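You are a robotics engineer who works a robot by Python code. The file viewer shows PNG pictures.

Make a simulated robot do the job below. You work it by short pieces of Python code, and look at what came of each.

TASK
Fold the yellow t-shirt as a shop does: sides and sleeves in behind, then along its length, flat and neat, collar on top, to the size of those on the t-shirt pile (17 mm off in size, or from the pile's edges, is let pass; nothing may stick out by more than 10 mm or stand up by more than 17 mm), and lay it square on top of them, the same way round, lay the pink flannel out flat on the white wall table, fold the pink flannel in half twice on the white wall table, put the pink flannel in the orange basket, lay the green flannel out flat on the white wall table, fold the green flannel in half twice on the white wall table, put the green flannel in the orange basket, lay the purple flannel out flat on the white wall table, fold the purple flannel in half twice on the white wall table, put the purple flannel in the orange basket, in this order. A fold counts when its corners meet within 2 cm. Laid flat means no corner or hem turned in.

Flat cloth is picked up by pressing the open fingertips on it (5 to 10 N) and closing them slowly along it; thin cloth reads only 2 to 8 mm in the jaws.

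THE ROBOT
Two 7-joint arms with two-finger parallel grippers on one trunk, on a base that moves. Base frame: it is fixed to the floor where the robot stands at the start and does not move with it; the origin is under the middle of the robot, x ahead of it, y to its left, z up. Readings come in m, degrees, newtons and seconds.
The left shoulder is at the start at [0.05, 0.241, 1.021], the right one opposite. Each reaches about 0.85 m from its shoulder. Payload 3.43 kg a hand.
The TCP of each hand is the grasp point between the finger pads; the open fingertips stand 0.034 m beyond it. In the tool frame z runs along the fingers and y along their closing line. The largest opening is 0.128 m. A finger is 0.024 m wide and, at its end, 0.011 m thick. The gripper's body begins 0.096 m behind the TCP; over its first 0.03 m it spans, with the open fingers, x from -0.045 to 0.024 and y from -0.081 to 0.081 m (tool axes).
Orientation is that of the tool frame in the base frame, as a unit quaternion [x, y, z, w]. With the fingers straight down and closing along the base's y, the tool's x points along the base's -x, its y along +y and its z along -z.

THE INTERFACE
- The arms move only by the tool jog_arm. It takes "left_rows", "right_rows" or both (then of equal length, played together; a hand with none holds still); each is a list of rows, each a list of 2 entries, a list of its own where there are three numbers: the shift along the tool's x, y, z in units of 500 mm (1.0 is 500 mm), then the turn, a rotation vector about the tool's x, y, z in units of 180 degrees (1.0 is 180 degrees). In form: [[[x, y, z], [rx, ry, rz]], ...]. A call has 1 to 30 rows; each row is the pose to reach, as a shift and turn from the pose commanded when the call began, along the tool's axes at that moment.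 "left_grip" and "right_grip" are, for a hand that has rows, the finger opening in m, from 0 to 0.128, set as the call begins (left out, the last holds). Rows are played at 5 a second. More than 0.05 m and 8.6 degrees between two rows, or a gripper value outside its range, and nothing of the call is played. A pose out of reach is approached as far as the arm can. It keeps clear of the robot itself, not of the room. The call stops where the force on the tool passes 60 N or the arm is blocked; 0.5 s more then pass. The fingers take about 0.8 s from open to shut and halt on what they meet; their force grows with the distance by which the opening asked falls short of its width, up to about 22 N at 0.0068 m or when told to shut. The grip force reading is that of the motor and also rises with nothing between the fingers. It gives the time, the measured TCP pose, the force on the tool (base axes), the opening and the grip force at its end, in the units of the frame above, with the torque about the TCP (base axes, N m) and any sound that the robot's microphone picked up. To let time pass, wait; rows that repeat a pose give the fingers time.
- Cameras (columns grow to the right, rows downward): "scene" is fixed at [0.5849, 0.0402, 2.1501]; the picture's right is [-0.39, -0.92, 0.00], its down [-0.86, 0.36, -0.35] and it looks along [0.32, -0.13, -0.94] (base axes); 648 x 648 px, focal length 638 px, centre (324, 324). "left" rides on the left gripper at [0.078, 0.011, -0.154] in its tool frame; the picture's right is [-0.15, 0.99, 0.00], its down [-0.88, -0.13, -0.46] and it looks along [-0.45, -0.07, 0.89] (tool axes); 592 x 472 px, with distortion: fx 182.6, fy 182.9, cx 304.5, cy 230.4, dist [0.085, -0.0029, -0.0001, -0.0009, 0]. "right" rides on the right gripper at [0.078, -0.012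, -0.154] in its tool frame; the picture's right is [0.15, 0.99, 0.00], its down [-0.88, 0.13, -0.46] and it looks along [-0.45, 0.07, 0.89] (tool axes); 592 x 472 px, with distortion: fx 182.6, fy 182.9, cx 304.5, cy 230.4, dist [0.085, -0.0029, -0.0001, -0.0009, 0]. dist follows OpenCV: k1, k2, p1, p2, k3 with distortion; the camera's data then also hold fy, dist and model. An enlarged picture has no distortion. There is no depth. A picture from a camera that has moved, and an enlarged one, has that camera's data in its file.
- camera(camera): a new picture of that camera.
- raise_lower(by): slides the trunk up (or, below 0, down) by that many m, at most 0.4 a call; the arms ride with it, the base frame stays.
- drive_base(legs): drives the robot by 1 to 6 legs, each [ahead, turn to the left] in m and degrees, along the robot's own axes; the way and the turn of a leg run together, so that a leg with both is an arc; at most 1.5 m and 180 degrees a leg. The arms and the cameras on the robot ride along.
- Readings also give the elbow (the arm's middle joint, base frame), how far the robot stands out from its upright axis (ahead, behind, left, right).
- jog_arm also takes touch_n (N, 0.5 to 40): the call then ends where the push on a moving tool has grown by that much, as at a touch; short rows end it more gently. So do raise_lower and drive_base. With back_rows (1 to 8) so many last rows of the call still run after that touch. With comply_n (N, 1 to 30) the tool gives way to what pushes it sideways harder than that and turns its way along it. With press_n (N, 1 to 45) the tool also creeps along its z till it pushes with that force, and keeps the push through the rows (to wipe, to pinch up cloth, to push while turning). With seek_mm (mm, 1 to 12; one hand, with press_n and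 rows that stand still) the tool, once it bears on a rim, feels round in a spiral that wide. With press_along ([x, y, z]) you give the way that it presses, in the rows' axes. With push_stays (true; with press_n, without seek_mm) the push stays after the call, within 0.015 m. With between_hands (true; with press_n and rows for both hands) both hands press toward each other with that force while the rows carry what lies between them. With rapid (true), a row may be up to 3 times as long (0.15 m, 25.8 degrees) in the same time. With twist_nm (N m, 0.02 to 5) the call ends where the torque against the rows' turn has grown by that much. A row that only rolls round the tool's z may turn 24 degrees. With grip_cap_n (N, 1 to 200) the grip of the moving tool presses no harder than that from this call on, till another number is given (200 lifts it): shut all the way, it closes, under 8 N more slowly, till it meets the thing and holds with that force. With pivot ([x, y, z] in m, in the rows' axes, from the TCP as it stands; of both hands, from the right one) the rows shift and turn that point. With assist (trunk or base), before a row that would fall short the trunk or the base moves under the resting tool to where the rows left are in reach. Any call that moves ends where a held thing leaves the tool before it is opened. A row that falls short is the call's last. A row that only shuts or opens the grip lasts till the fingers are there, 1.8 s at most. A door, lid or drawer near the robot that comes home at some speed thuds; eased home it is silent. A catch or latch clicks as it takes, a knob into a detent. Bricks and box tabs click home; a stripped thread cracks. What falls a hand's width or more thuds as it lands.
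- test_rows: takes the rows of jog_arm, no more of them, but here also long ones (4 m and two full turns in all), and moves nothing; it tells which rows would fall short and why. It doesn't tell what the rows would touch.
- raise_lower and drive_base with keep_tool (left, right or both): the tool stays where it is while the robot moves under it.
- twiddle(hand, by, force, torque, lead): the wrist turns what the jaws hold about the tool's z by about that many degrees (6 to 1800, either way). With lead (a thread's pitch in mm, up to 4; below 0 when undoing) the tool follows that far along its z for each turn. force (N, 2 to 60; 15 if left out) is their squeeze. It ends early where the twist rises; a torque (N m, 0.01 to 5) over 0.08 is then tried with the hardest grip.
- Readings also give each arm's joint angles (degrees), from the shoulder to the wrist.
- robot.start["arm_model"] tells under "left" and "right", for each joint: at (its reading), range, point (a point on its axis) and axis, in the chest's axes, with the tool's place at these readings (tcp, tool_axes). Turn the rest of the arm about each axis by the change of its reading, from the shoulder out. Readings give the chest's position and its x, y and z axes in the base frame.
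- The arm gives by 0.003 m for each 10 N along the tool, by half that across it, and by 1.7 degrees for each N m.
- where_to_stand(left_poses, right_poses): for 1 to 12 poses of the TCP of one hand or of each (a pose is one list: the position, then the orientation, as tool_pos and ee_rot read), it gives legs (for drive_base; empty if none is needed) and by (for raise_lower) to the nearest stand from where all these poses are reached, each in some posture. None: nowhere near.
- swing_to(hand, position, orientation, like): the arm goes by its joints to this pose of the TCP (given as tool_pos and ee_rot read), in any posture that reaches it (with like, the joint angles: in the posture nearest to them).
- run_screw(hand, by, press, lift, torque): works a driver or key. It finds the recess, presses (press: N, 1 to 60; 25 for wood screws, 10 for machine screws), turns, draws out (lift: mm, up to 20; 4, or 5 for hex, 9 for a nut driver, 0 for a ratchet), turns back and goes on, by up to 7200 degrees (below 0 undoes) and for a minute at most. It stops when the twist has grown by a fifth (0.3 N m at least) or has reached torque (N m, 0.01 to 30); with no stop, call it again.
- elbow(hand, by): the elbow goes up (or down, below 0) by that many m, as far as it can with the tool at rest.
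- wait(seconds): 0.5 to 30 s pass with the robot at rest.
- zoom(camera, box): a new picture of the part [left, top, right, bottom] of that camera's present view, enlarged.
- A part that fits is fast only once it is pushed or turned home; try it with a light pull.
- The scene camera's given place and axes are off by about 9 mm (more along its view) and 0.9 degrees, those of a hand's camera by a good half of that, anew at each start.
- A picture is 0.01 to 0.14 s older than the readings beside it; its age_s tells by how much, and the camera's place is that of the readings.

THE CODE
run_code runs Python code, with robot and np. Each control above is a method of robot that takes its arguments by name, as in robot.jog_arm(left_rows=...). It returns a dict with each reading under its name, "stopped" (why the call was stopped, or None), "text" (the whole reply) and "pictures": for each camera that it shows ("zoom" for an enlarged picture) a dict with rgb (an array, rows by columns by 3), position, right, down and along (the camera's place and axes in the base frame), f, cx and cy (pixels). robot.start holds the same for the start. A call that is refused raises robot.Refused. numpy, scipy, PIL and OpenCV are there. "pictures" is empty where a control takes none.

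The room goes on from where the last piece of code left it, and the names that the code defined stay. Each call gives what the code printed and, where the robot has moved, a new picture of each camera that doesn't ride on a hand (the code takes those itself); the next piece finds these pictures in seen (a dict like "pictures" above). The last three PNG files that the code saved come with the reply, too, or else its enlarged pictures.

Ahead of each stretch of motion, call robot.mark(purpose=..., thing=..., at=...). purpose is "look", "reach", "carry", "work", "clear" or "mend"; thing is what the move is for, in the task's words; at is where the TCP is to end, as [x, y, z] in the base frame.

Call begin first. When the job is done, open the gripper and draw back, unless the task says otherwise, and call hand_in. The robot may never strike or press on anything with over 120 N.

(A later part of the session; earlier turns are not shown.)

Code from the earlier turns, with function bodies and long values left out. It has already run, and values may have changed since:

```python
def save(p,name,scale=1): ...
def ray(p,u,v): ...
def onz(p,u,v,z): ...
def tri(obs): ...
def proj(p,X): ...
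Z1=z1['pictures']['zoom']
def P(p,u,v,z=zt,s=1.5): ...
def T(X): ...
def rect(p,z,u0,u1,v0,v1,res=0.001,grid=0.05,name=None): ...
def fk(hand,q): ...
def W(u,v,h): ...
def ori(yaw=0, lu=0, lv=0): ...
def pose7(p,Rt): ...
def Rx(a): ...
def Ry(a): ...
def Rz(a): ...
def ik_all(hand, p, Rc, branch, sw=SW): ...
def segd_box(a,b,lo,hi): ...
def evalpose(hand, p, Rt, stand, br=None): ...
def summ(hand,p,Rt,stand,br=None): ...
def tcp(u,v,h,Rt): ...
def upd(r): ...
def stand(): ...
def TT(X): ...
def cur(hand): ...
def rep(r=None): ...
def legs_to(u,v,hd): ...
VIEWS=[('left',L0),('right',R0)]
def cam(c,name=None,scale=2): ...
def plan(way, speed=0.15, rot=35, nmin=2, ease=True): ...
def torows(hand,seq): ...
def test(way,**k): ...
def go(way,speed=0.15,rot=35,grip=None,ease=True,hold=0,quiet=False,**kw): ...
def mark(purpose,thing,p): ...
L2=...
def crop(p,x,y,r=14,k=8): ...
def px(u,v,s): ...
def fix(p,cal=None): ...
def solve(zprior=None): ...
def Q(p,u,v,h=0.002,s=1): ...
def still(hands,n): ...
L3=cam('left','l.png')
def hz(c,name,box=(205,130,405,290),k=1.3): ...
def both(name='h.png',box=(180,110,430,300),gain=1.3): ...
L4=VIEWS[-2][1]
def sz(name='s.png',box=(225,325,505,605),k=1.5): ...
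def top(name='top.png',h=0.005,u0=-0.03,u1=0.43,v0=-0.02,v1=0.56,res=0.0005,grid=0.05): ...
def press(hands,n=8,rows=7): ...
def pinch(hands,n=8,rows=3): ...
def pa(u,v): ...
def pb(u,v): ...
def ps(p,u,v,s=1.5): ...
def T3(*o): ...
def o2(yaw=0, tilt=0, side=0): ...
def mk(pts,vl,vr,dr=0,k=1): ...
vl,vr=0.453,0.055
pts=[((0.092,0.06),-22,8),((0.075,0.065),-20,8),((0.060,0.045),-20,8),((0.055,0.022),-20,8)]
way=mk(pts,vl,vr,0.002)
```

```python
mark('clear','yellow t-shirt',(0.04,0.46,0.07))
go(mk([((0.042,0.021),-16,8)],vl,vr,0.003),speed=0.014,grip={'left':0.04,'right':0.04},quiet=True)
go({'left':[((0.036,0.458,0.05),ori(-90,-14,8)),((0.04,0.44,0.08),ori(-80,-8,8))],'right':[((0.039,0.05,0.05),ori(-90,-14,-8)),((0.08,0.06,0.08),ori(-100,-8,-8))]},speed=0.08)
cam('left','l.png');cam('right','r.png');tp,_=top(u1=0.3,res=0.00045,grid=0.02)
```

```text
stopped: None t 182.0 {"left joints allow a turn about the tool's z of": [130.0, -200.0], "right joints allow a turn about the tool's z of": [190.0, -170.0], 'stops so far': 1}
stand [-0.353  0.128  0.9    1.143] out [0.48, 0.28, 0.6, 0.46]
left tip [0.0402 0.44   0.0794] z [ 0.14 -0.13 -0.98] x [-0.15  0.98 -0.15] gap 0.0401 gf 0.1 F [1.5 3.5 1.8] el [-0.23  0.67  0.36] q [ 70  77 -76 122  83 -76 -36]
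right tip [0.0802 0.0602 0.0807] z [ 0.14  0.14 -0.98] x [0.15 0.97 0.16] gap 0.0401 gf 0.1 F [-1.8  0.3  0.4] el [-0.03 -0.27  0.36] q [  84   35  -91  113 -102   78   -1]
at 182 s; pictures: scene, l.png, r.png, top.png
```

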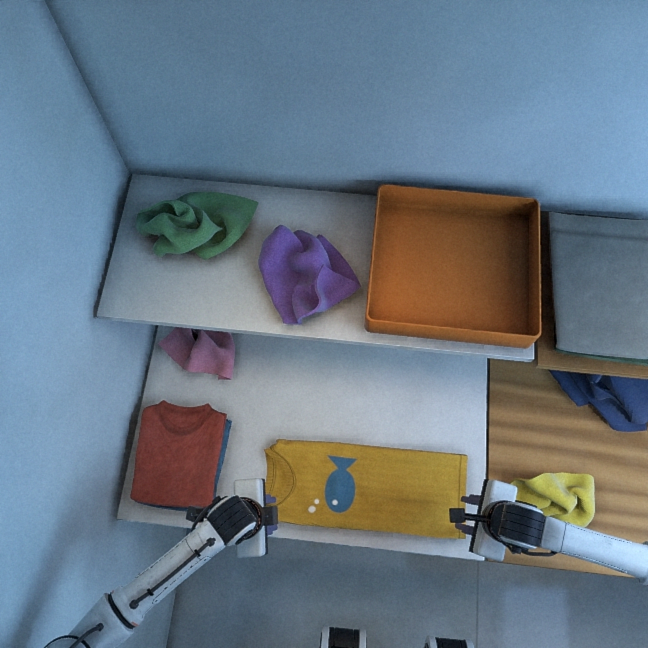

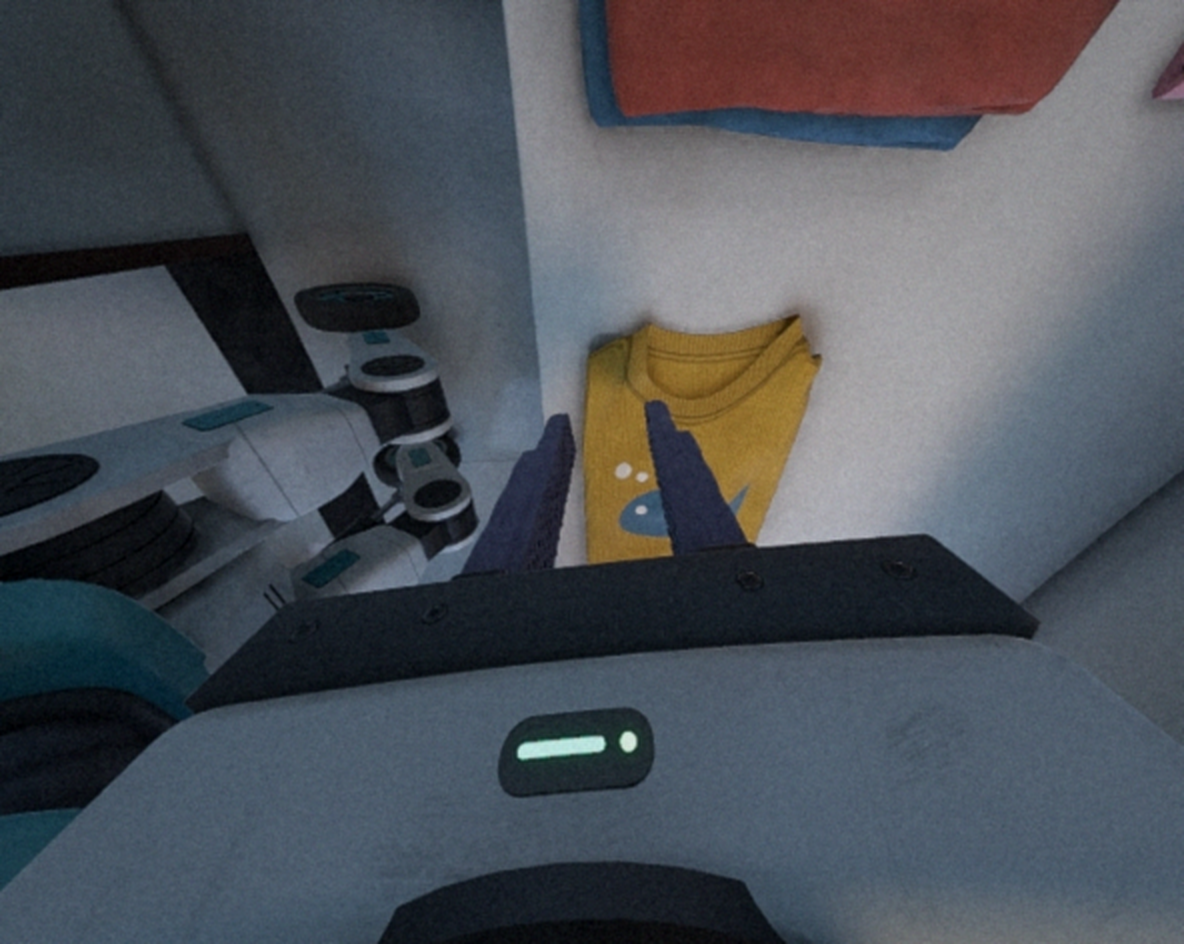

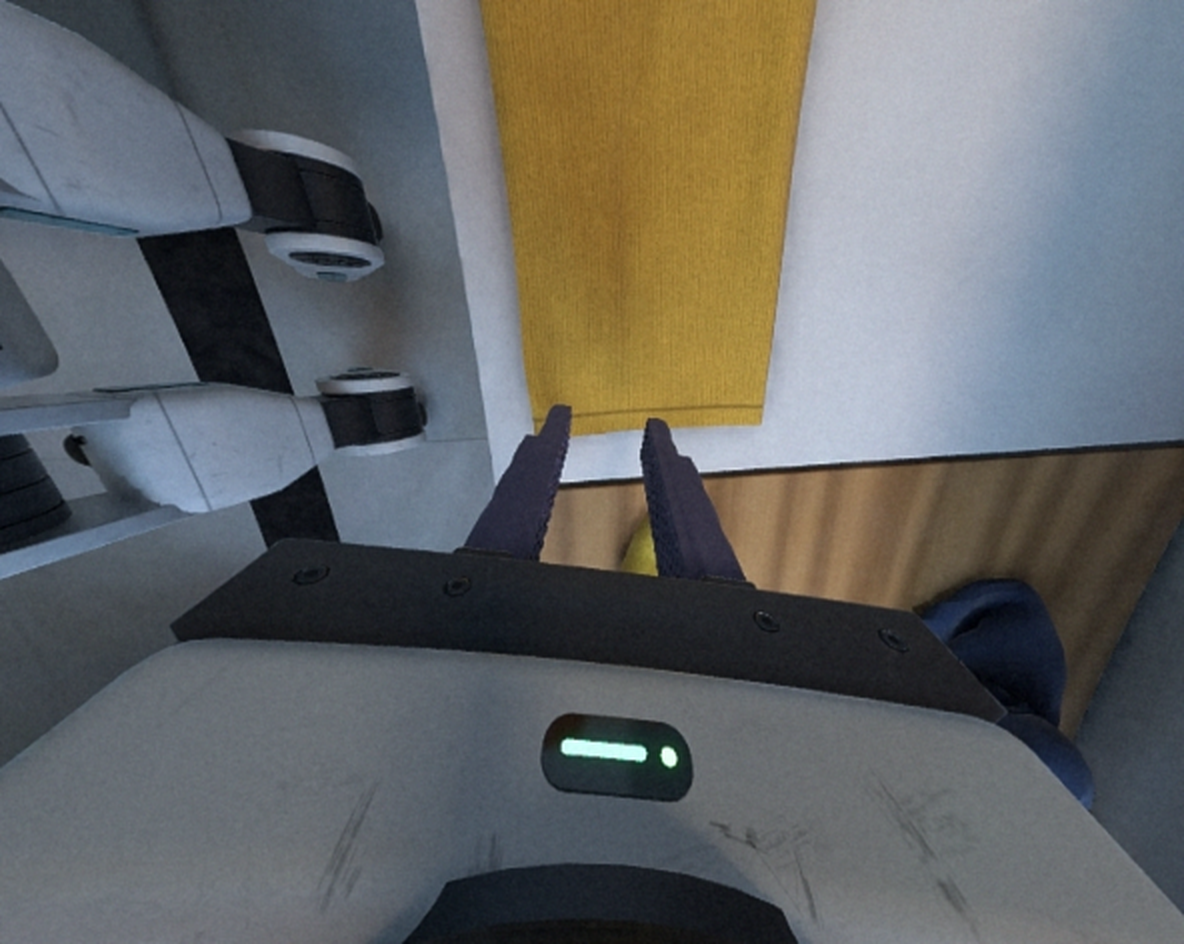

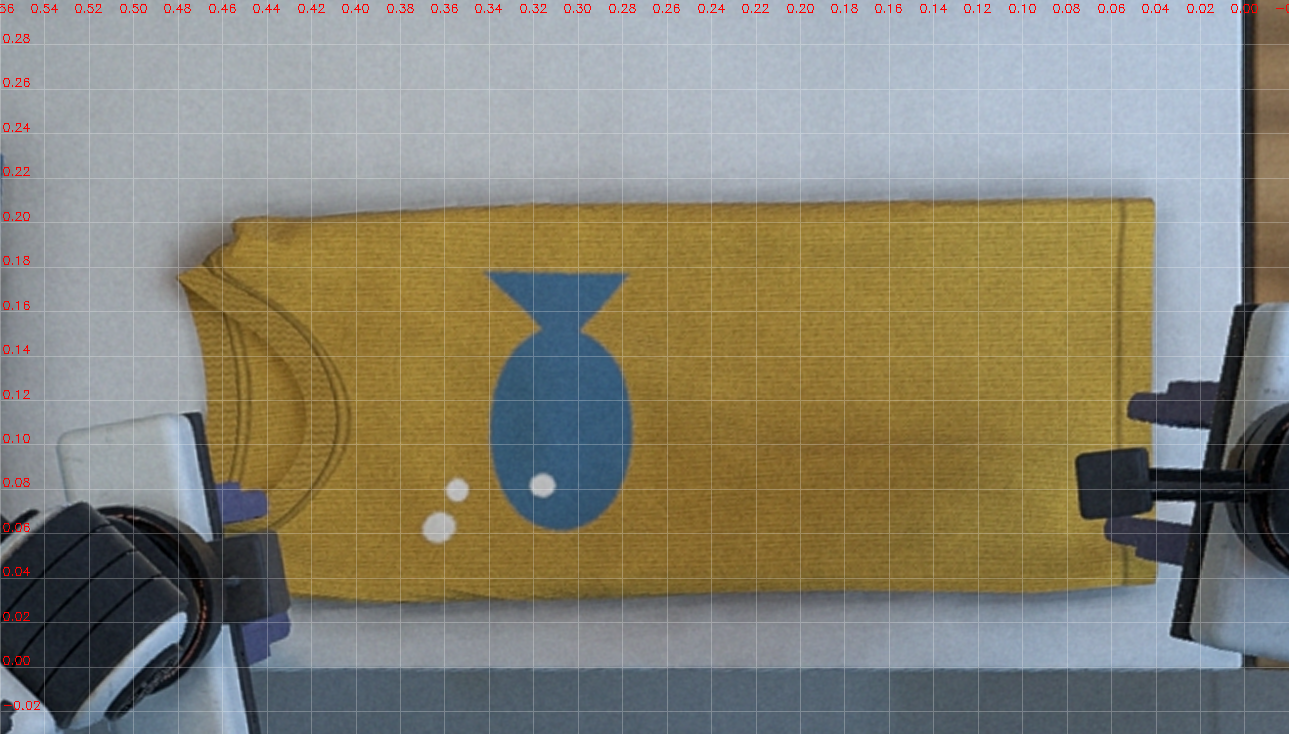

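```python
L5=VIEWS[-2][1];L5['who']='left';R5=VIEWS[-1][1];R5['who']='right'
zq=sz('s1.png',box=(120,392,245,517))
print('red near-right corner',T3((fix(L5),)+px(630,113,2),ps(Z1,452,866)))
print('blue near-right corner',T3((fix(L5),)+px(600,126,2),ps(Z1,458,889)))
print('red collar tip',T3((fix(L4),)+px(663,120,2),ps(Z1,436,412)))
def o3(yaw,lu,lv): return ori(yaw,lu,lv)
for st in [(-0.30,0.158,31,1.143),(-0.28,0.17,25,1.143)]:
    print(st)
    for h,p,Rm in [('left',(0.047,0.25,0.006),ori(0,-8,0)),('left',(0.08,0.3,0.25),ori(0,-20,0)),('left',(0.28,0.728,0.27),ori(-90,-32,-28)),('left',(0.058,0.728,0.055),ori(-90,-20,-28)),
               ('right',(0.193,0.25,0.006),ori(-180)),('right',(0.22,0.3,0.25),ori(-180,-10,0)),('right',(0.28,0.582,0.27),ori(-270,-32,-32)),('right',(0.058,0.582,0.055),ori(-270,-20,-32)),
               ('right',(0.193,0.25,0.006),ori(0)),('right',(0.28,0.582,0.27),ori(-90,-32,-45)),('right',(0.058,0.582,0.055),ori(-90,-20,-45))]:
        print(' ',h,p,summ(h,tcp(*p,Rm),Rm,st))
```

```text
red near-right corner (array([0.043 , 0.561 , 0.0732]), [0.0018, 0.0018])
blue near-right corner (array([0.0358, 0.5616, 0.04  ]), [0.0014, 0.0014])
red collar tip (array([0.2608, 0.6138, 0.0229]), [0.0005, 0.0005])
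(-0.3, 0.158, 31, 1.143)
  left (0.047, 0.25, 0.006) sw 29..144 q@59 [ 58  -1 -82  98  51 -98  61] el [-0.14  0.5   0.22] wall(min sw) 0.27 wall 0.21 shelf 0.26
  left (0.08, 0.3, 0.25) sw 66..150 q@66 [  83    2  -61  106   70 -112   63] el [-0.11  0.54  0.36] wall(min sw) 0.17 wall 0.17 shelf 0.31
  left (0.28, 0.728, 0.27) sw -33..147 q@59 [ 88   9 -59  43  37 -78 -85] el [-0.13  0.58  0.38] wall(min sw) 0.26 wall 0.13 shelf 0.16
  left (0.058, 0.728, 0.055) sw -27..132 q@59 [ 47  40 -50  98  28 -89 -76] el [-0.32  0.65  0.22] wall(min sw) 0.32 wall 0.06 shelf 0.29
  right (0.193, 0.25, 0.006) sw 42..138 q@59 [  52   32  -57   96 -121  102   82] el [ 0.13 -0.04  0.23] wall(min sw) 0.73 wall 0.75 shelf 0.08
  right (0.22, 0.3, 0.25) sw 75..150 q@75 [ 92  26 -69  89 -99 112  90] el [0.17 0.02 0.4 ] wall(min sw) 0.69 wall 0.69 shelf 0.10
  right (0.28, 0.582, 0.27) sw 29..75 q@59 [  84   -2  -60   58 -137   75  164] el [0.12 0.16 0.36] wall(min sw) 0.52 wall 0.55 shelf 0.14
  right (0.058, 0.582, 0.055) sw 48..144 q@59 [  60   -5  -78   81 -151   75 -162] el [0.07 0.16 0.24] wall(min sw) 0.56 wall 0.55 shelf 0.21
  right (0.193, 0.25, 0.006) sw 42..138 q@59 [  52   32  -57   96 -121  102  -98] el [ 0.13 -0.04  0.23] wall(min sw) 0.73 wall 0.75 shelf 0.08
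  right (0.28, 0.582, 0.27) sw 18..150 q@59 [  78    8  -60   71 -134   63  -16] el [0.14 0.11 0.33] wall(min sw) 0.54 wall 0.60 shelf 0.11
  right (0.058, 0.582, 0.055) sw 51..150 q@59 [  55    4  -80   90 -159   61   21] el [0.09 0.11 0.21] wall(min sw) 0.61 wall 0.60 shelf 0.20
(-0.28, 0.17, 25, 1.143)
  left (0.047, 0.25, 0.006) sw 39..150 q@59 [  56    4  -82  106   51 -100   69] el [-0.1   0.52  0.22] wall(min sw) 0.23 wall 0.19 shelf 0.26
  left (0.08, 0.3, 0.25) sw 72..150 q@72 [  87    9  -64  115   77 -111   74] el [-0.07  0.57  0.38] wall(min sw) 0.14 wall 0.14 shelf 0.31
  left (0.28, 0.728, 0.27) sw -33..141 q@59 [ 82  24 -56  66  36 -88 -78] el [-0.12  0.63  0.36] wall(min sw) 0.27 wall 0.08 shelf 0.16
  left (0.058, 0.728, 0.055) sw -27..126 q@59 [ 34  48 -38 110  27 -93 -73] el [-0.31  0.67  0.22] wall(min sw) 0.32 wall 0.04 shelf 0.29
  right (0.193, 0.25, 0.006) sw 42..141 q@59 [  54   27  -62   95 -121  101   82] el [ 0.13 -0.04  0.23] wall(min sw) 0.73 wall 0.75 shelf 0.08
  right (0.22, 0.3, 0.25) sw 75..150 q@75 [ 92  19 -69  88 -99 112  90] el [0.17 0.02 0.4 ] wall(min sw) 0.69 wall 0.69 shelf 0.10
  right (0.28, 0.582, 0.27) sw 29..78 q@59 [  84   -9  -61   57 -137   74  164] el [0.11 0.16 0.36] wall(min sw) 0.52 wall 0.55 shelf 0.14
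  right (0.058, 0.582, 0.055) sw 48..129 q@59 [  60  -11  -81   80 -150   74 -163] el [0.07 0.15 0.24] wall(min sw) 0.56 wall 0.56 shelf 0.21
  right (0.193, 0.25, 0.006) sw 42..141 q@59 [  54   27  -62   95 -121  101  -98] el [ 0.13 -0.04  0.23] wall(min sw) 0.73 wall 0.75 shelf 0.08
  right (0.28, 0.582, 0.27) sw 18..150 q@59 [  78    1  -62   70 -134   62  -16] el [0.14 0.11 0.33] wall(min sw) 0.54 wall 0.60 shelf 0.11
  right (0.058, 0.582, 0.055) sw 51..141 q@59 [  56   -2  -83   89 -159   61   21] el [0.09 0.11 0.21] wall(min sw) 0.61 wall 0.60 shelf 0.20
at 182 s; pictures: s1.png
```

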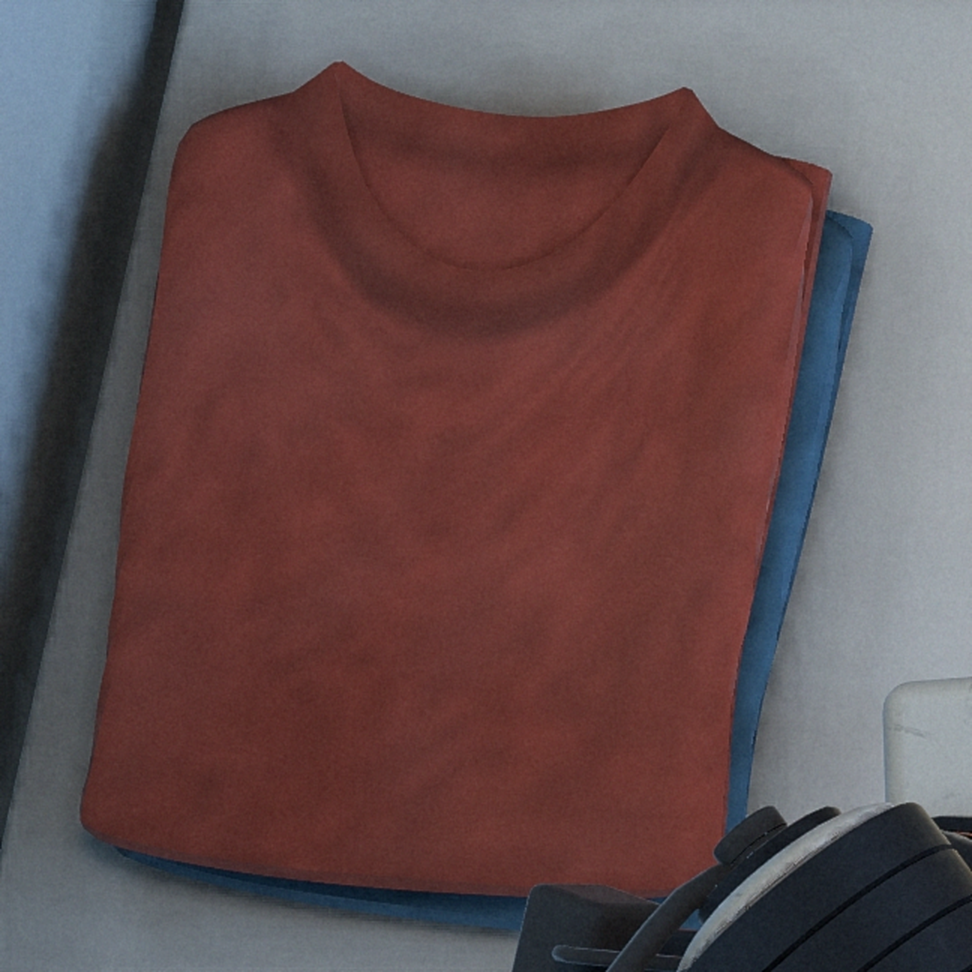

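```python
L3['who']='left'
print('red near-right',T3((fix(L3),)+px(45,206,2),(fix(L2),)+px(310,212,2),ps(Z1,453,862),(fix(L5),)+px(630,113,2)))
print('blue near-right',T3((fix(L3),)+px(103,223,2),(fix(L2),)+px(317,223,2),ps(Z1,459,886),(fix(L5),)+px(600,126,2)))
print('red hem corner',T3((fix(L3),)+px(643,137,2),(fix(L2),)+px(697,153,2),ps(Z1,516,459)))
print('red shoulder',T3((fix(L3),)+px(628,117,2),ps(Z1,500,465)))
PL,PR=(0.061,0.250),(0.188,0.250)
OL0,OR0=ori(0,5,0),ori(0,18,0)
def rot_pair(yaw,lu):
    # the two hands' orientations, turned together by yaw, leaning toward the robot by lu
    f=-yaw/90
    return [Ry(np.radians(lu))@Rz(np.radians(yaw))@ori(0,l,0) for l in (5+11*f,18+9*f)]
st=(-0.30,0.158,31,1.143)
for h,p,Rm in [('left',PL+(0.006,),OL0),('right',PR+(0.006,),OR0),
  ('left',(0.07,0.34,0.25),rot_pair(-35,-15)[0]),('right',(0.174,0.27,0.25),rot_pair(-35,-15)[1]),
  ('left',(0.275,0.714,0.25),rot_pair(-90,-30)[0]),('right',(0.275,0.587,0.25),rot_pair(-90,-30)[1]),
  ('left',(0.058,0.714,0.06),rot_pair(-90,-25)[0]),('right',(0.058,0.587,0.06),rot_pair(-90,-25)[1])]:
    print(' ',h,p,summ(h,tcp(*p,Rm),Rm,st))
```

```text
red near-right (array([0.0488, 0.567 , 0.0344]), [0.0008, 0.0013, 0.0022, 0.0016])
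blue near-right (array([0.0387, 0.5655, 0.0142]), [0.0004, 0.0009, 0.001, 0.0013])
red hem corner (array([0.2413, 0.5697, 0.021 ]), [0.0002, 0.0005, 0.0006])
red shoulder (array([0.2372, 0.5762, 0.0214]), [0.0014, 0.0014])
  left (0.061, 0.25, 0.006) sw 39..135 q@59 [  61   -9  -79   78   63 -101   51] el [-0.12  0.47  0.24] wall(min sw) 0.28 wall 0.24 shelf 0.19
  right (0.188, 0.25, 0.006) sw 45..138 q@59 [  56   29  -56   77 -105  103 -110] el [ 0.14 -0.02  0.24] wall(min sw) 0.71 wall 0.73 shelf 0.02
  left (0.07, 0.34, 0.25) sw 78..150 q@78 [  93    4  -70   95   86 -111   24] el [-0.12  0.55  0.41] wall(min sw) 0.16 wall 0.16 shelf 0.28
  right (0.174, 0.27, 0.25) sw 59..138 q@59 [ 78  36 -50 101 -91 112 -54] el [ 0.17 -0.04  0.35] wall(min sw) 0.75 wall 0.75 shelf 0.09
  left (0.275, 0.714, 0.25) sw -54..144 q@59 [ 89  11 -59  38  52 -77 -94] el [-0.14  0.58  0.39] wall(min sw) 0.25 wall 0.13 shelf 0.16
  right (0.275, 0.587, 0.25) sw 33..150 q@59 [  85   -7  -60   50 -138   77  -16] el [0.1  0.18 0.37] wall(min sw) 0.50 wall 0.53 shelf 0.15
  left (0.058, 0.714, 0.06) sw -33..129 q@59 [ 44  45 -43 100  42 -82 -81] el [-0.34  0.66  0.23] wall(min sw) 0.31 wall 0.05 shelf 0.32
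  right (0.058, 0.587, 0.06) sw 48..132 q@59 [  62  -11  -79   75 -153   81   17] el [0.05 0.18 0.25] wall(min sw) 0.53 wall 0.53 shelf 0.22
at 182 s; pictures: none, as the robot has not moved
```

```python
mark('reach','yellow t-shirt',PL+(0.006,))
way={'left':[((0.052,0.37,0.06),ori(-10,-4,0)),(PL+(0.04,),ori(0,-1,0))],'right':[((0.17,0.14,0.06),ori(-10,6,0)),(PR+(0.04,),ori(0,12,0))]}
s=stand()
for h,w in way.items():
    for p,Rm in w: print(summ(h,tcp(*p,Rm),Rm,s))
if test(way):
    r=go(way,speed=0.13,rot=40,grip={'left':0.05,'right':0.05})
    if not r['stopped']:
        r=upd(robot.drive_base(legs=[[0.052,30]],keep_tool='both'));rep(r)
    a,b=both('h.png',box=(150,60,460,310))
```

```text
sw 54..126 q@59 [  43   47  -44  119   62 -108   43] el [-0.15  0.59  0.23] wall(min sw) 0.14 wall 0.12 shelf 0.23
sw 51..141 q@59 [  54   29  -62  108   62 -107   66] el [-0.08  0.51  0.23] wall(min sw) 0.22 wall 0.20 shelf 0.21
sw 29..150 q@59 [  72   -2  -66   55 -115  102 -118] el [-0.   -0.08  0.3 ] wall(min sw) 0.75 wall 0.79 shelf 0.07
far
19 rows; right hand would fall short: row 17, 18, 19 (row 17: the arm would meet the robot's body; short by 0.029 m and 2.0 degrees; no clear posture reaches the last pose from here; it does with the base 0.2 m ahead and 0.0 to the left; it does with the tool turned by [8.0, -29.0, -4.0] degrees about the base axes; with assist the robot looks for a place from which the rows are in reach)
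at 182 s; pictures: scene
```

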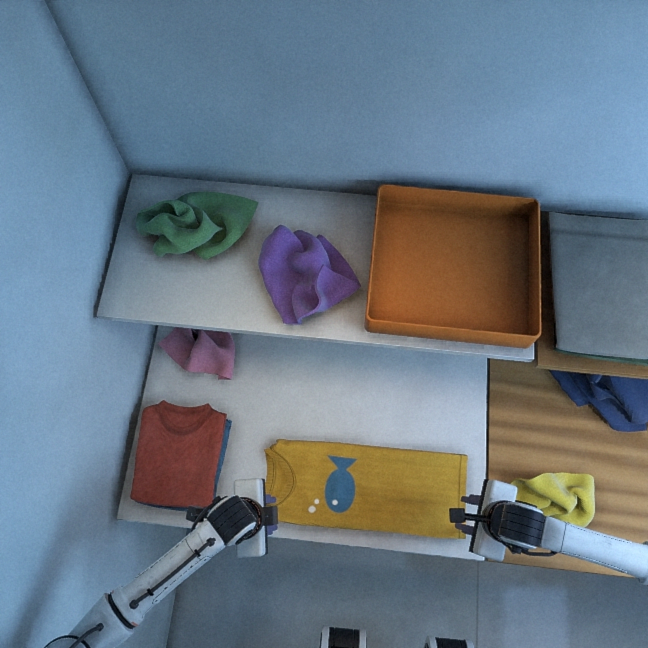

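```python
way={'left':[((0.052,0.35,0.06),ori(-5,-4,0))],'right':[((0.15,0.13,0.06),ori(-5,4,0))]}
if test(way):
    r=go(way,speed=0.13,rot=40,grip={'left':0.05,'right':0.05})
    if not r['stopped']:
        r=upd(robot.drive_base(legs=[[0.052,30]],keep_tool='both'));rep(r)
    way={'left':[(PL+(0.04,),ori(0,-1,0))],'right':[(PR+(0.04,),ori(0,12,0))]}
    if not r['stopped'] and test(way):
        go(way,speed=0.1)
    a,b=both('h.png',box=(150,60,460,310))
```

```text
16 rows; every row is in reach
stopped: None t 185.1 {"left joints allow a turn about the tool's z of": [230.0, -110.0], "right joints allow a turn about the tool's z of": [280.0, -50.0], 'stops so far': 1}
stand [-0.353  0.128  0.9    1.143] out [0.57, 0.28, 0.54, 0.32]
left tip [0.0521 0.3501 0.0609] z [ 0.07 -0.   -1.  ] x [-0.99  0.09 -0.07] gap 0.0502 gf 0.1 F [-0.8  2.3  1.5] el [-0.12  0.61  0.32] q [ 70  53 -78 119  74 -90  59]
right tip [0.1494 0.1295 0.0596] z [-0.07 -0.   -1.  ] x [-0.99  0.09  0.07] gap 0.0502 gf 0.1 F [0.1 3.1 1.3] el [ 0.01 -0.12  0.36] q [  85    7  -93   68  -90   87 -113]
stopped: None t 190.4 {'stops so far': 1}
stand [-0.302  0.142 30.3    1.143] out [0.46, 0.28, 0.35, 0.56]
left tip [0.054  0.3465 0.0611] z [ 0.07 -0.   -1.  ] x [-0.99  0.09 -0.07] gap 0.0502 gf 0.2 F [-0.3  1.2  1.9] el [-0.16  0.58  0.31] q [ 75  15 -84 100  73 -93  48]
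right tip [0.15   0.1248 0.0593] z [-0.07  0.   -1.  ] x [-0.99  0.1   0.07] gap 0.0502 gf 0.0 F [-2.1  2.5  1.1] el [ 0.14 -0.17  0.37] q [ 85  59 -95 117 -93  83 -86]
7 rows; every row is in reach
stopped: None t 193.3 {"left joints allow a turn about the tool's z of": [230.0, -120.0], "right joints allow a turn about the tool's z of": [270.0, -70.0], 'stops so far': 1}
stand [-0.302  0.142 30.3    1.143] out [0.58, 0.28, 0.29, 0.46]
left tip [0.0608 0.2497 0.0399] z [ 0.02  0.   -1.  ] x [-1.   -0.   -0.02] gap 0.0502 gf 0.0 F [-0.5  1.9  2.1] el [-0.11  0.5   0.29] q [ 72  -2 -86  89  71 -94  60]
right tip [0.1873 0.2498 0.04  ] z [-0.21  0.   -0.98] x [-0.98 -0.    0.21] gap 0.0502 gf 0.0 F [-2.9  3.1  0.3] el [ 0.17 -0.04  0.35] q [  82   34  -92   82  -84   85 -102]
at 193 s; pictures: scene, h.png
```

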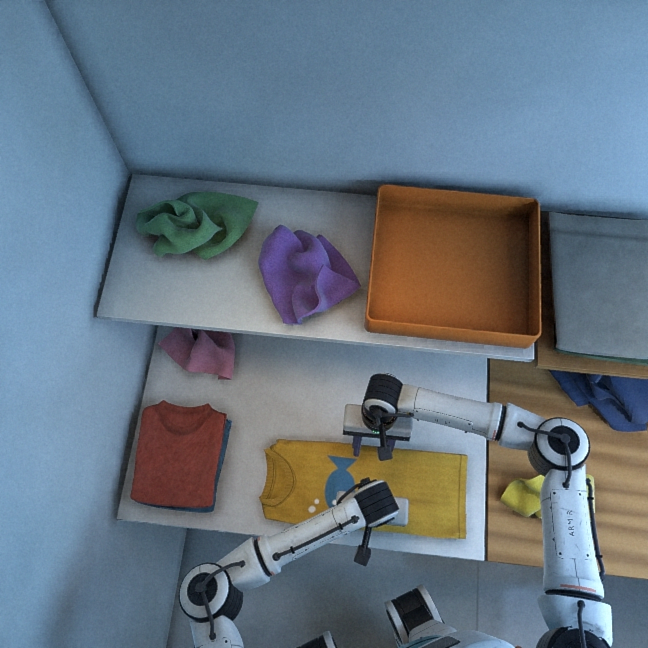

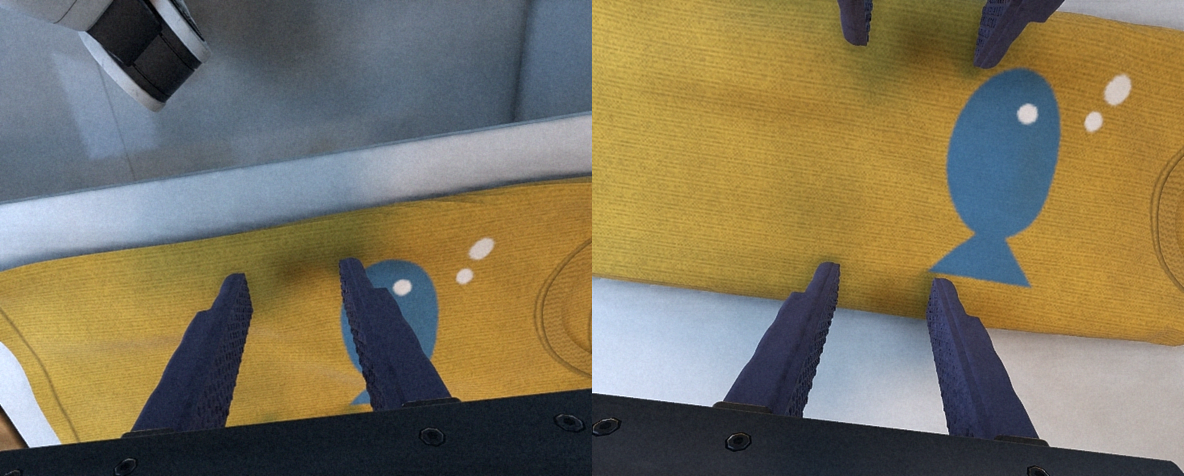

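```python
tp,_=top(h=0.012,u1=0.3,res=0.00045,grid=0.02)
q1=sz('s1.png',box=(255,425,365,535),k=1.5)
```

```text
at 193 s; pictures: top.png, s1.png
```

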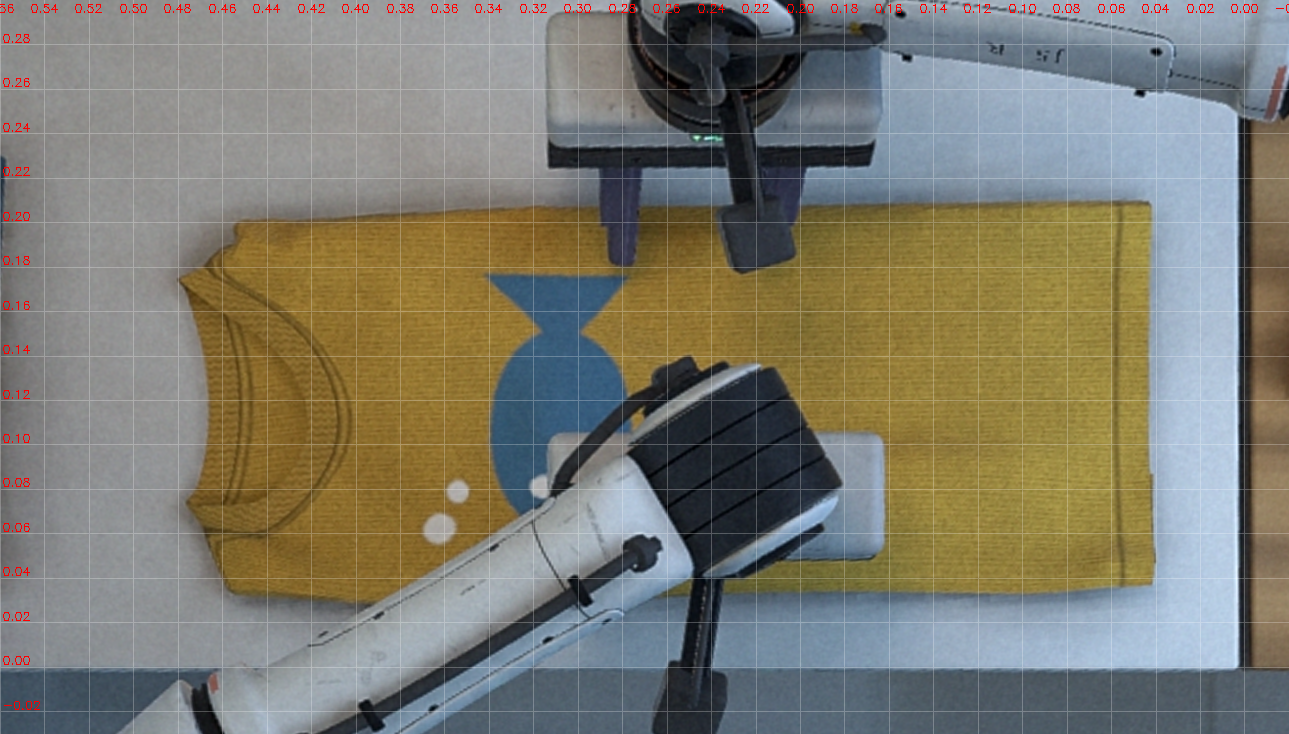

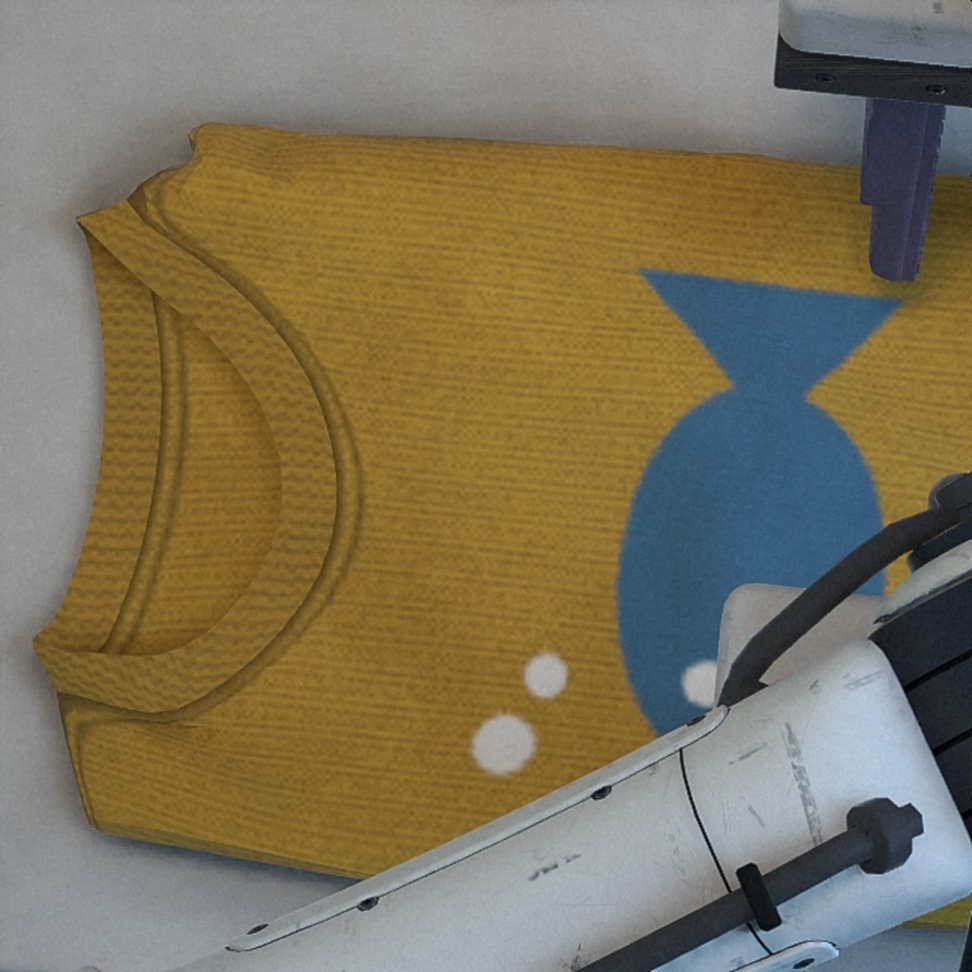

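```python
PL,PR=(0.060,0.249),(0.187,0.249)
go({'left':[(PL+(0.012,),ori(0,2,0))],'right':[(PR+(0.014,),ori(0,14,0))]},speed=0.04,quiet=True)
press(['left','right'],9,8)
both('h0.png',box=(170,80,440,300))
pinch(['left','right'],9)
a,b=both('h.png',box=(170,80,440,300));tp,_=top(h=0.012,u1=0.3,res=0.00045,grid=0.02)
```

```text
stopped: None t 197.1 {'left_mean force': [0.02, 1.83, 6.35], 'right_mean force': [-0.37, 0.6, 6.79], "left joints allow a turn about the tool's z of": [230.0, -130.0], "right joints allow a turn about the tool's z of": [280.0, -60.0], 'stops so far': 1}
stand [-0.302  0.142 30.3    1.143] out [0.59, 0.28, 0.3, 0.45]
left tip [0.0603 0.2493 0.0077] z [-0.03 -0.   -1.  ] x [-1.   -0.    0.03] gap 0.05 gf 0.0 F [-0.3  2.   7.8] el [-0.11  0.49  0.28] q [ 69  -4 -87  84  70 -92  56]
right tip [0.1856 0.2494 0.0092] z [-0.24 -0.   -0.97] x [-0.97  0.01  0.24] gap 0.05 gf 0.1 F [-0.9 -0.   8.8] el [ 0.17 -0.03  0.33] q [  78   32  -93   78  -84   83 -105]
stopped: None t 202.7 {'left_mean force': [0.96, 1.05, 8.3], 'right_mean force': [-1.72, 1.46, 10.86], "left joints allow a turn about the tool's z of": [230.0, -130.0], "right joints allow a turn about the tool's z of": [280.0, -60.0], 'stops so far': 1}
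stand [-0.302  0.142 30.3    1.144] out [0.58, 0.28, 0.3, 0.46]
left tip [0.0604 0.2488 0.0076] z [-0.03 -0.   -1.  ] x [-1.   -0.    0.03] gap 0.007 gf 10.1 F [-0.5  2.1  8.8] el [-0.11  0.49  0.28] q [ 69  -4 -87  83  70 -92  56]
right tip [0.1848 0.2492 0.0092] z [-0.24  0.   -0.97] x [-0.97  0.    0.24] gap 0.0077 gf 10.6 F [-1.8  0.3 10.3] el [ 0.17 -0.03  0.33] q [  78   32  -93   79  -84   82 -104]
at 203 s; pictures: scene, h0.png, h.png, top.png
```

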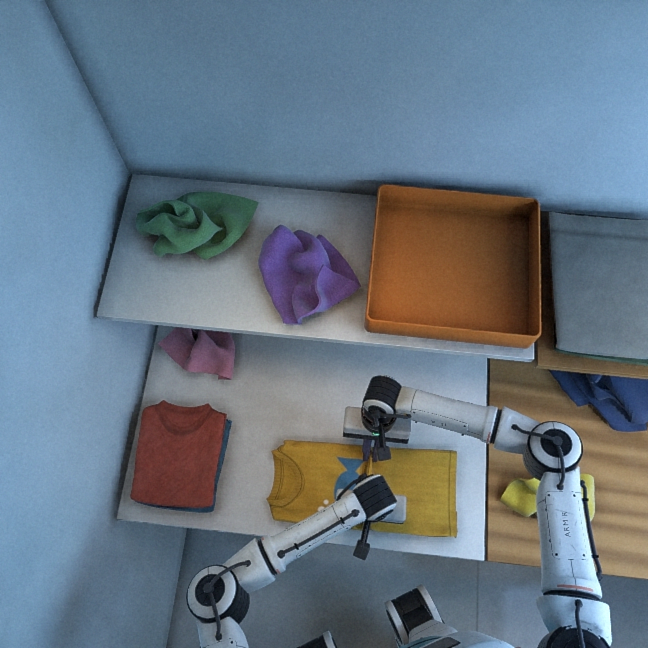

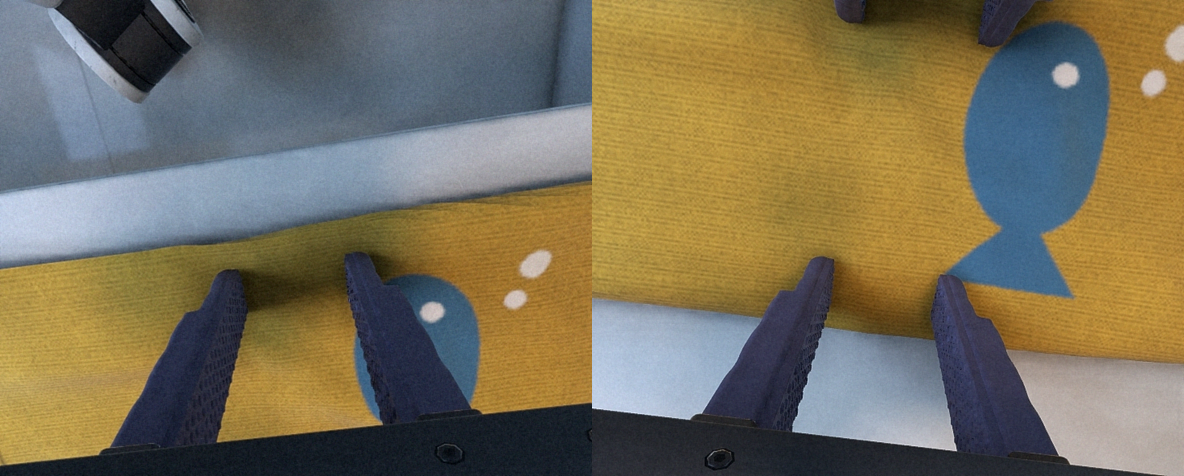

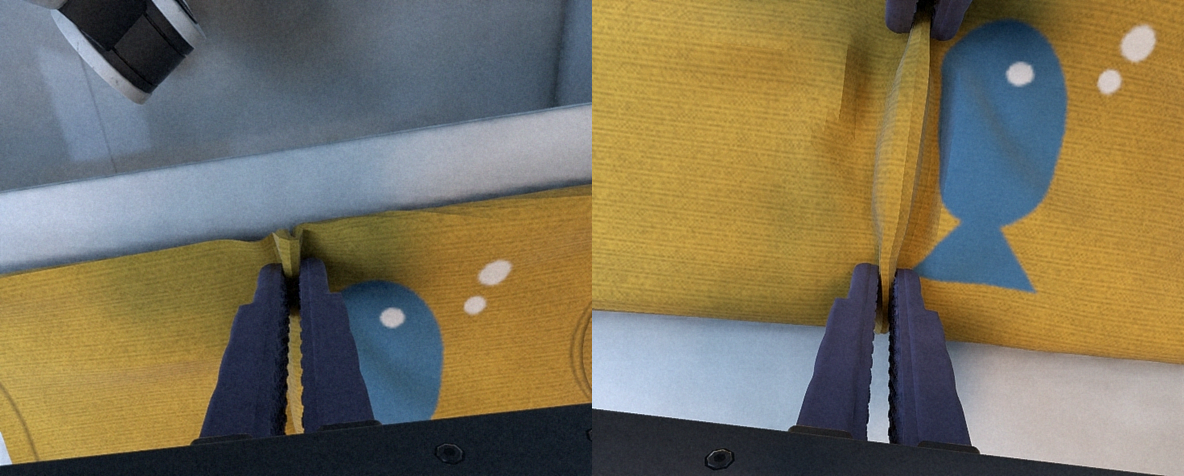

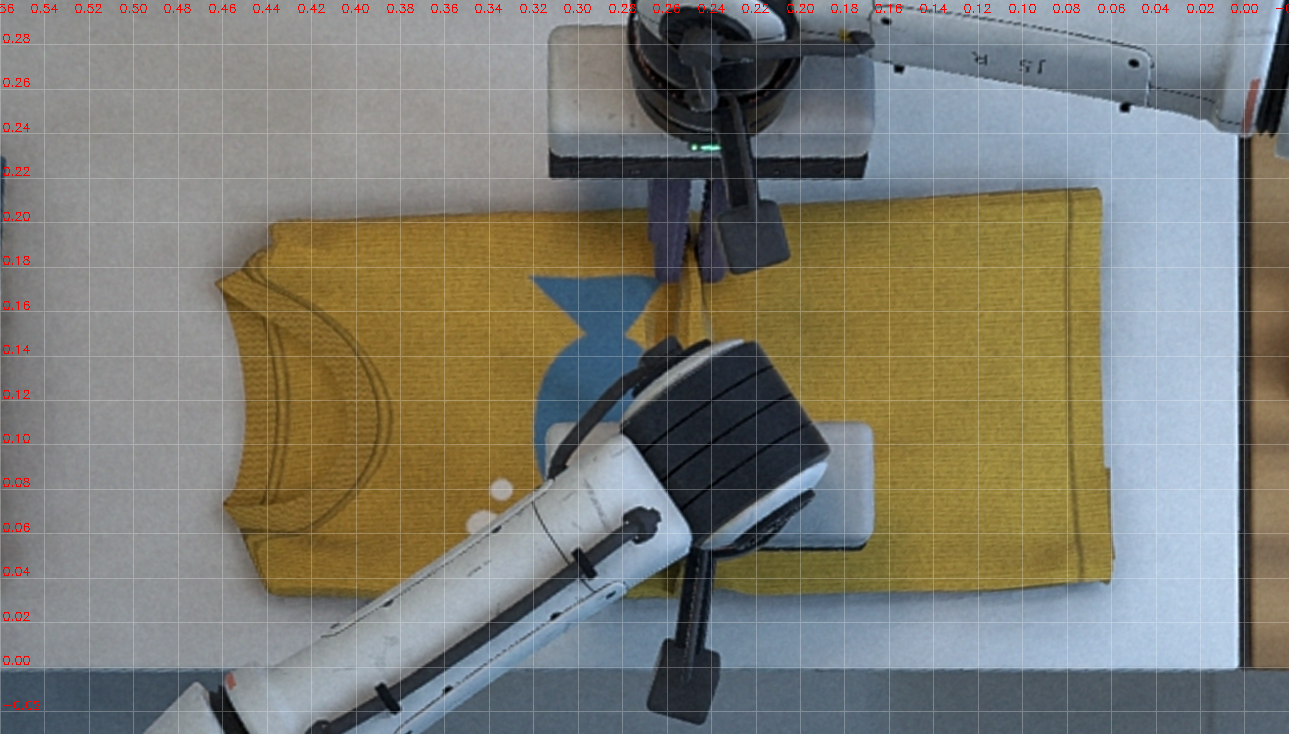

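```python
def boxpts(x0,x1,y0,y1,z0,z1,n=3): return np.array([[x,y,z_] for x in np.linspace(x0,x1,n) for y in np.linspace(y0,y1,n) for z_ in np.linspace(z0,z1,n)])
def handpts(hand,gap=0.01):
    sy=0.011 if hand=='left' else -0.011
    ang=np.linspace(0,2*np.pi,12,endpoint=False)
    ring=lambda r,z_: np.stack([r*np.cos(ang),r*np.sin(ang),np.full(12,z_)],1)
    g=gap/2
    return {'fing':np.vstack([boxpts(-.012,.012,g,g+.011,-.03,0),boxpts(-.012,.012,-g-.011,-g,-.03,0),boxpts(-.015,.015,-g-.025,g+.025,-.13,-.1)]),
     'body':boxpts(-.047,.026,-.081,.081,-.185,-.128,4),'cam':boxpts(.065,.10,sy-.02,sy+.02,-.222,-.18),
     'wrist':np.vstack([ring(.045,-.2),ring(.052,-.24),ring(.052,-.27),ring(.045,-.30),ring(.02,-.32)])}
BOX={'shelf':([0.318,-0.8,0.335],[0.63,0.78,0.362]),'basket':([0.335,-0.0,0.36],[0.61,0.30,0.44]),'wall':([-1,0.775,-1],[1,1,2]),'back':([0.608,-1,-1],[1,1,2])}
def clear(hand,seq,gap=0.01,extra=None,skip=()):
    hp=handpts(hand,gap);best={};bx=dict(BOX);bx.update(extra or {})
    for i,(p,Rm) in enumerate(seq):
        for part,X in hp.items():
            Y=np.array(p)+X@Rm.T
            for n,(lo,hi) in bx.items():
                if n in skip: continue
                d=np.linalg.norm(np.maximum(np.maximum(np.array(lo)-Y,Y-np.array(hi)),0),axis=1).min()
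                if n not in best or d<best[n][0]: best[n]=(round(float(d),3),part,i)
            if part!='fing':
                d=Y[:,2].min()
                if 'table' not in best or d<best['table'][0]: best['table']=(round(float(d),3),part,i)
    return {k:v for k,v in best.items() if v[0]<0.05}
from scipy.spatial.distance import cdist
def check(way,gap=0.01,**k):
    pl=plan(way)
    for h in pl: print(h,clear(h,pl[h],gap,**k))
    n=len(next(iter(pl.values())));sq={h:pl.get(h,[cur(h)]*n) for h in('left','right')}
    X={h:np.vstack(list(handpts(h,gap).values())) for h in sq}
    ds=[cdist(sq['left'][i][0]+X['left']@sq['left'][i][1].T,sq['right'][i][0]+X['right']@sq['right'][i][1].T).min() for i in range(n)]
    print('hands',round(min(ds),3),int(np.argmin(ds)),'of',n)
    return test(way)
def pair(c,yaw,lu,l1,l2,sep=0.126):
    Rr=Rz(np.radians(yaw));d=Rr@[sep/2,0,0];M=Ry(np.radians(lu))@Rr
    return (np.array(c)-d,M@ori(0,l1,0)),(np.array(c)+d,M@ori(0,l2,0))
def pw(lst,sep=0.126):
    o=[pair(*x,sep=sep) for x in lst];return {'left':[x[0] for x in o],'right':[x[1] for x in o]}
lift=[((0.1226,0.262,0.04),0,0,-1,11),((0.122,0.32,0.125),0,0,-4,8),((0.12,0.385,0.215),0,0,-5,7)]
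carry=[((0.135,0.45,0.265),-20,-6,0,13),((0.19,0.57,0.275),-60,-18,10,22),((0.255,0.652,0.265),-90,-30,16,27)]
lay=[((0.275,0.652,0.215),-90,-30,16,27),((0.17,0.652,0.155),-90,-28,16,27),((0.06,0.652,0.065),-90,-26,16,27)]
mark('work','yellow t-shirt',(0.06,0.385,0.215))
if check(pw(lift+carry+lay)):
    go(pw(lift),speed=[0.05,0.09,0.09])
    cam('left','l.png');cam('right','r.png')
```

```text
left {'shelf': (0.028, 'body', 24), 'wall': (0.012, 'cam', 22)}
right {'shelf': (0.019, 'body', 24)}
hands 0.012 21 of 35
35 rows; every row is in reach
stopped: None t 206.7 {"left joints allow a turn about the tool's z of": [220.0, -120.0], "right joints allow a turn about the tool's z of": [280.0, -70.0], 'stops so far': 1}
stand [-0.302  0.142 30.3    1.143] out [0.62, 0.28, 0.38, 0.32]
left tip [0.0568 0.3853 0.212 ] z [ 0.09  0.   -1.  ] x [-1.    0.   -0.09] gap 0.0061 gf 9.2 F [ 1.2  0.5 -0.2] el [-0.16  0.6   0.41] q [  94   19  -77   99   92 -100   50]
right tip [0.184  0.3854 0.2108] z [-0.13 -0.   -0.99] x [-0.99 -0.    0.13] gap 0.0065 gf 8.0 F [-1.5  2.3 -0.2] el [0.13 0.1  0.43] q [  98    7  -86   53  -79  101 -101]
at 208 s; pictures: scene, l.png, r.png
```

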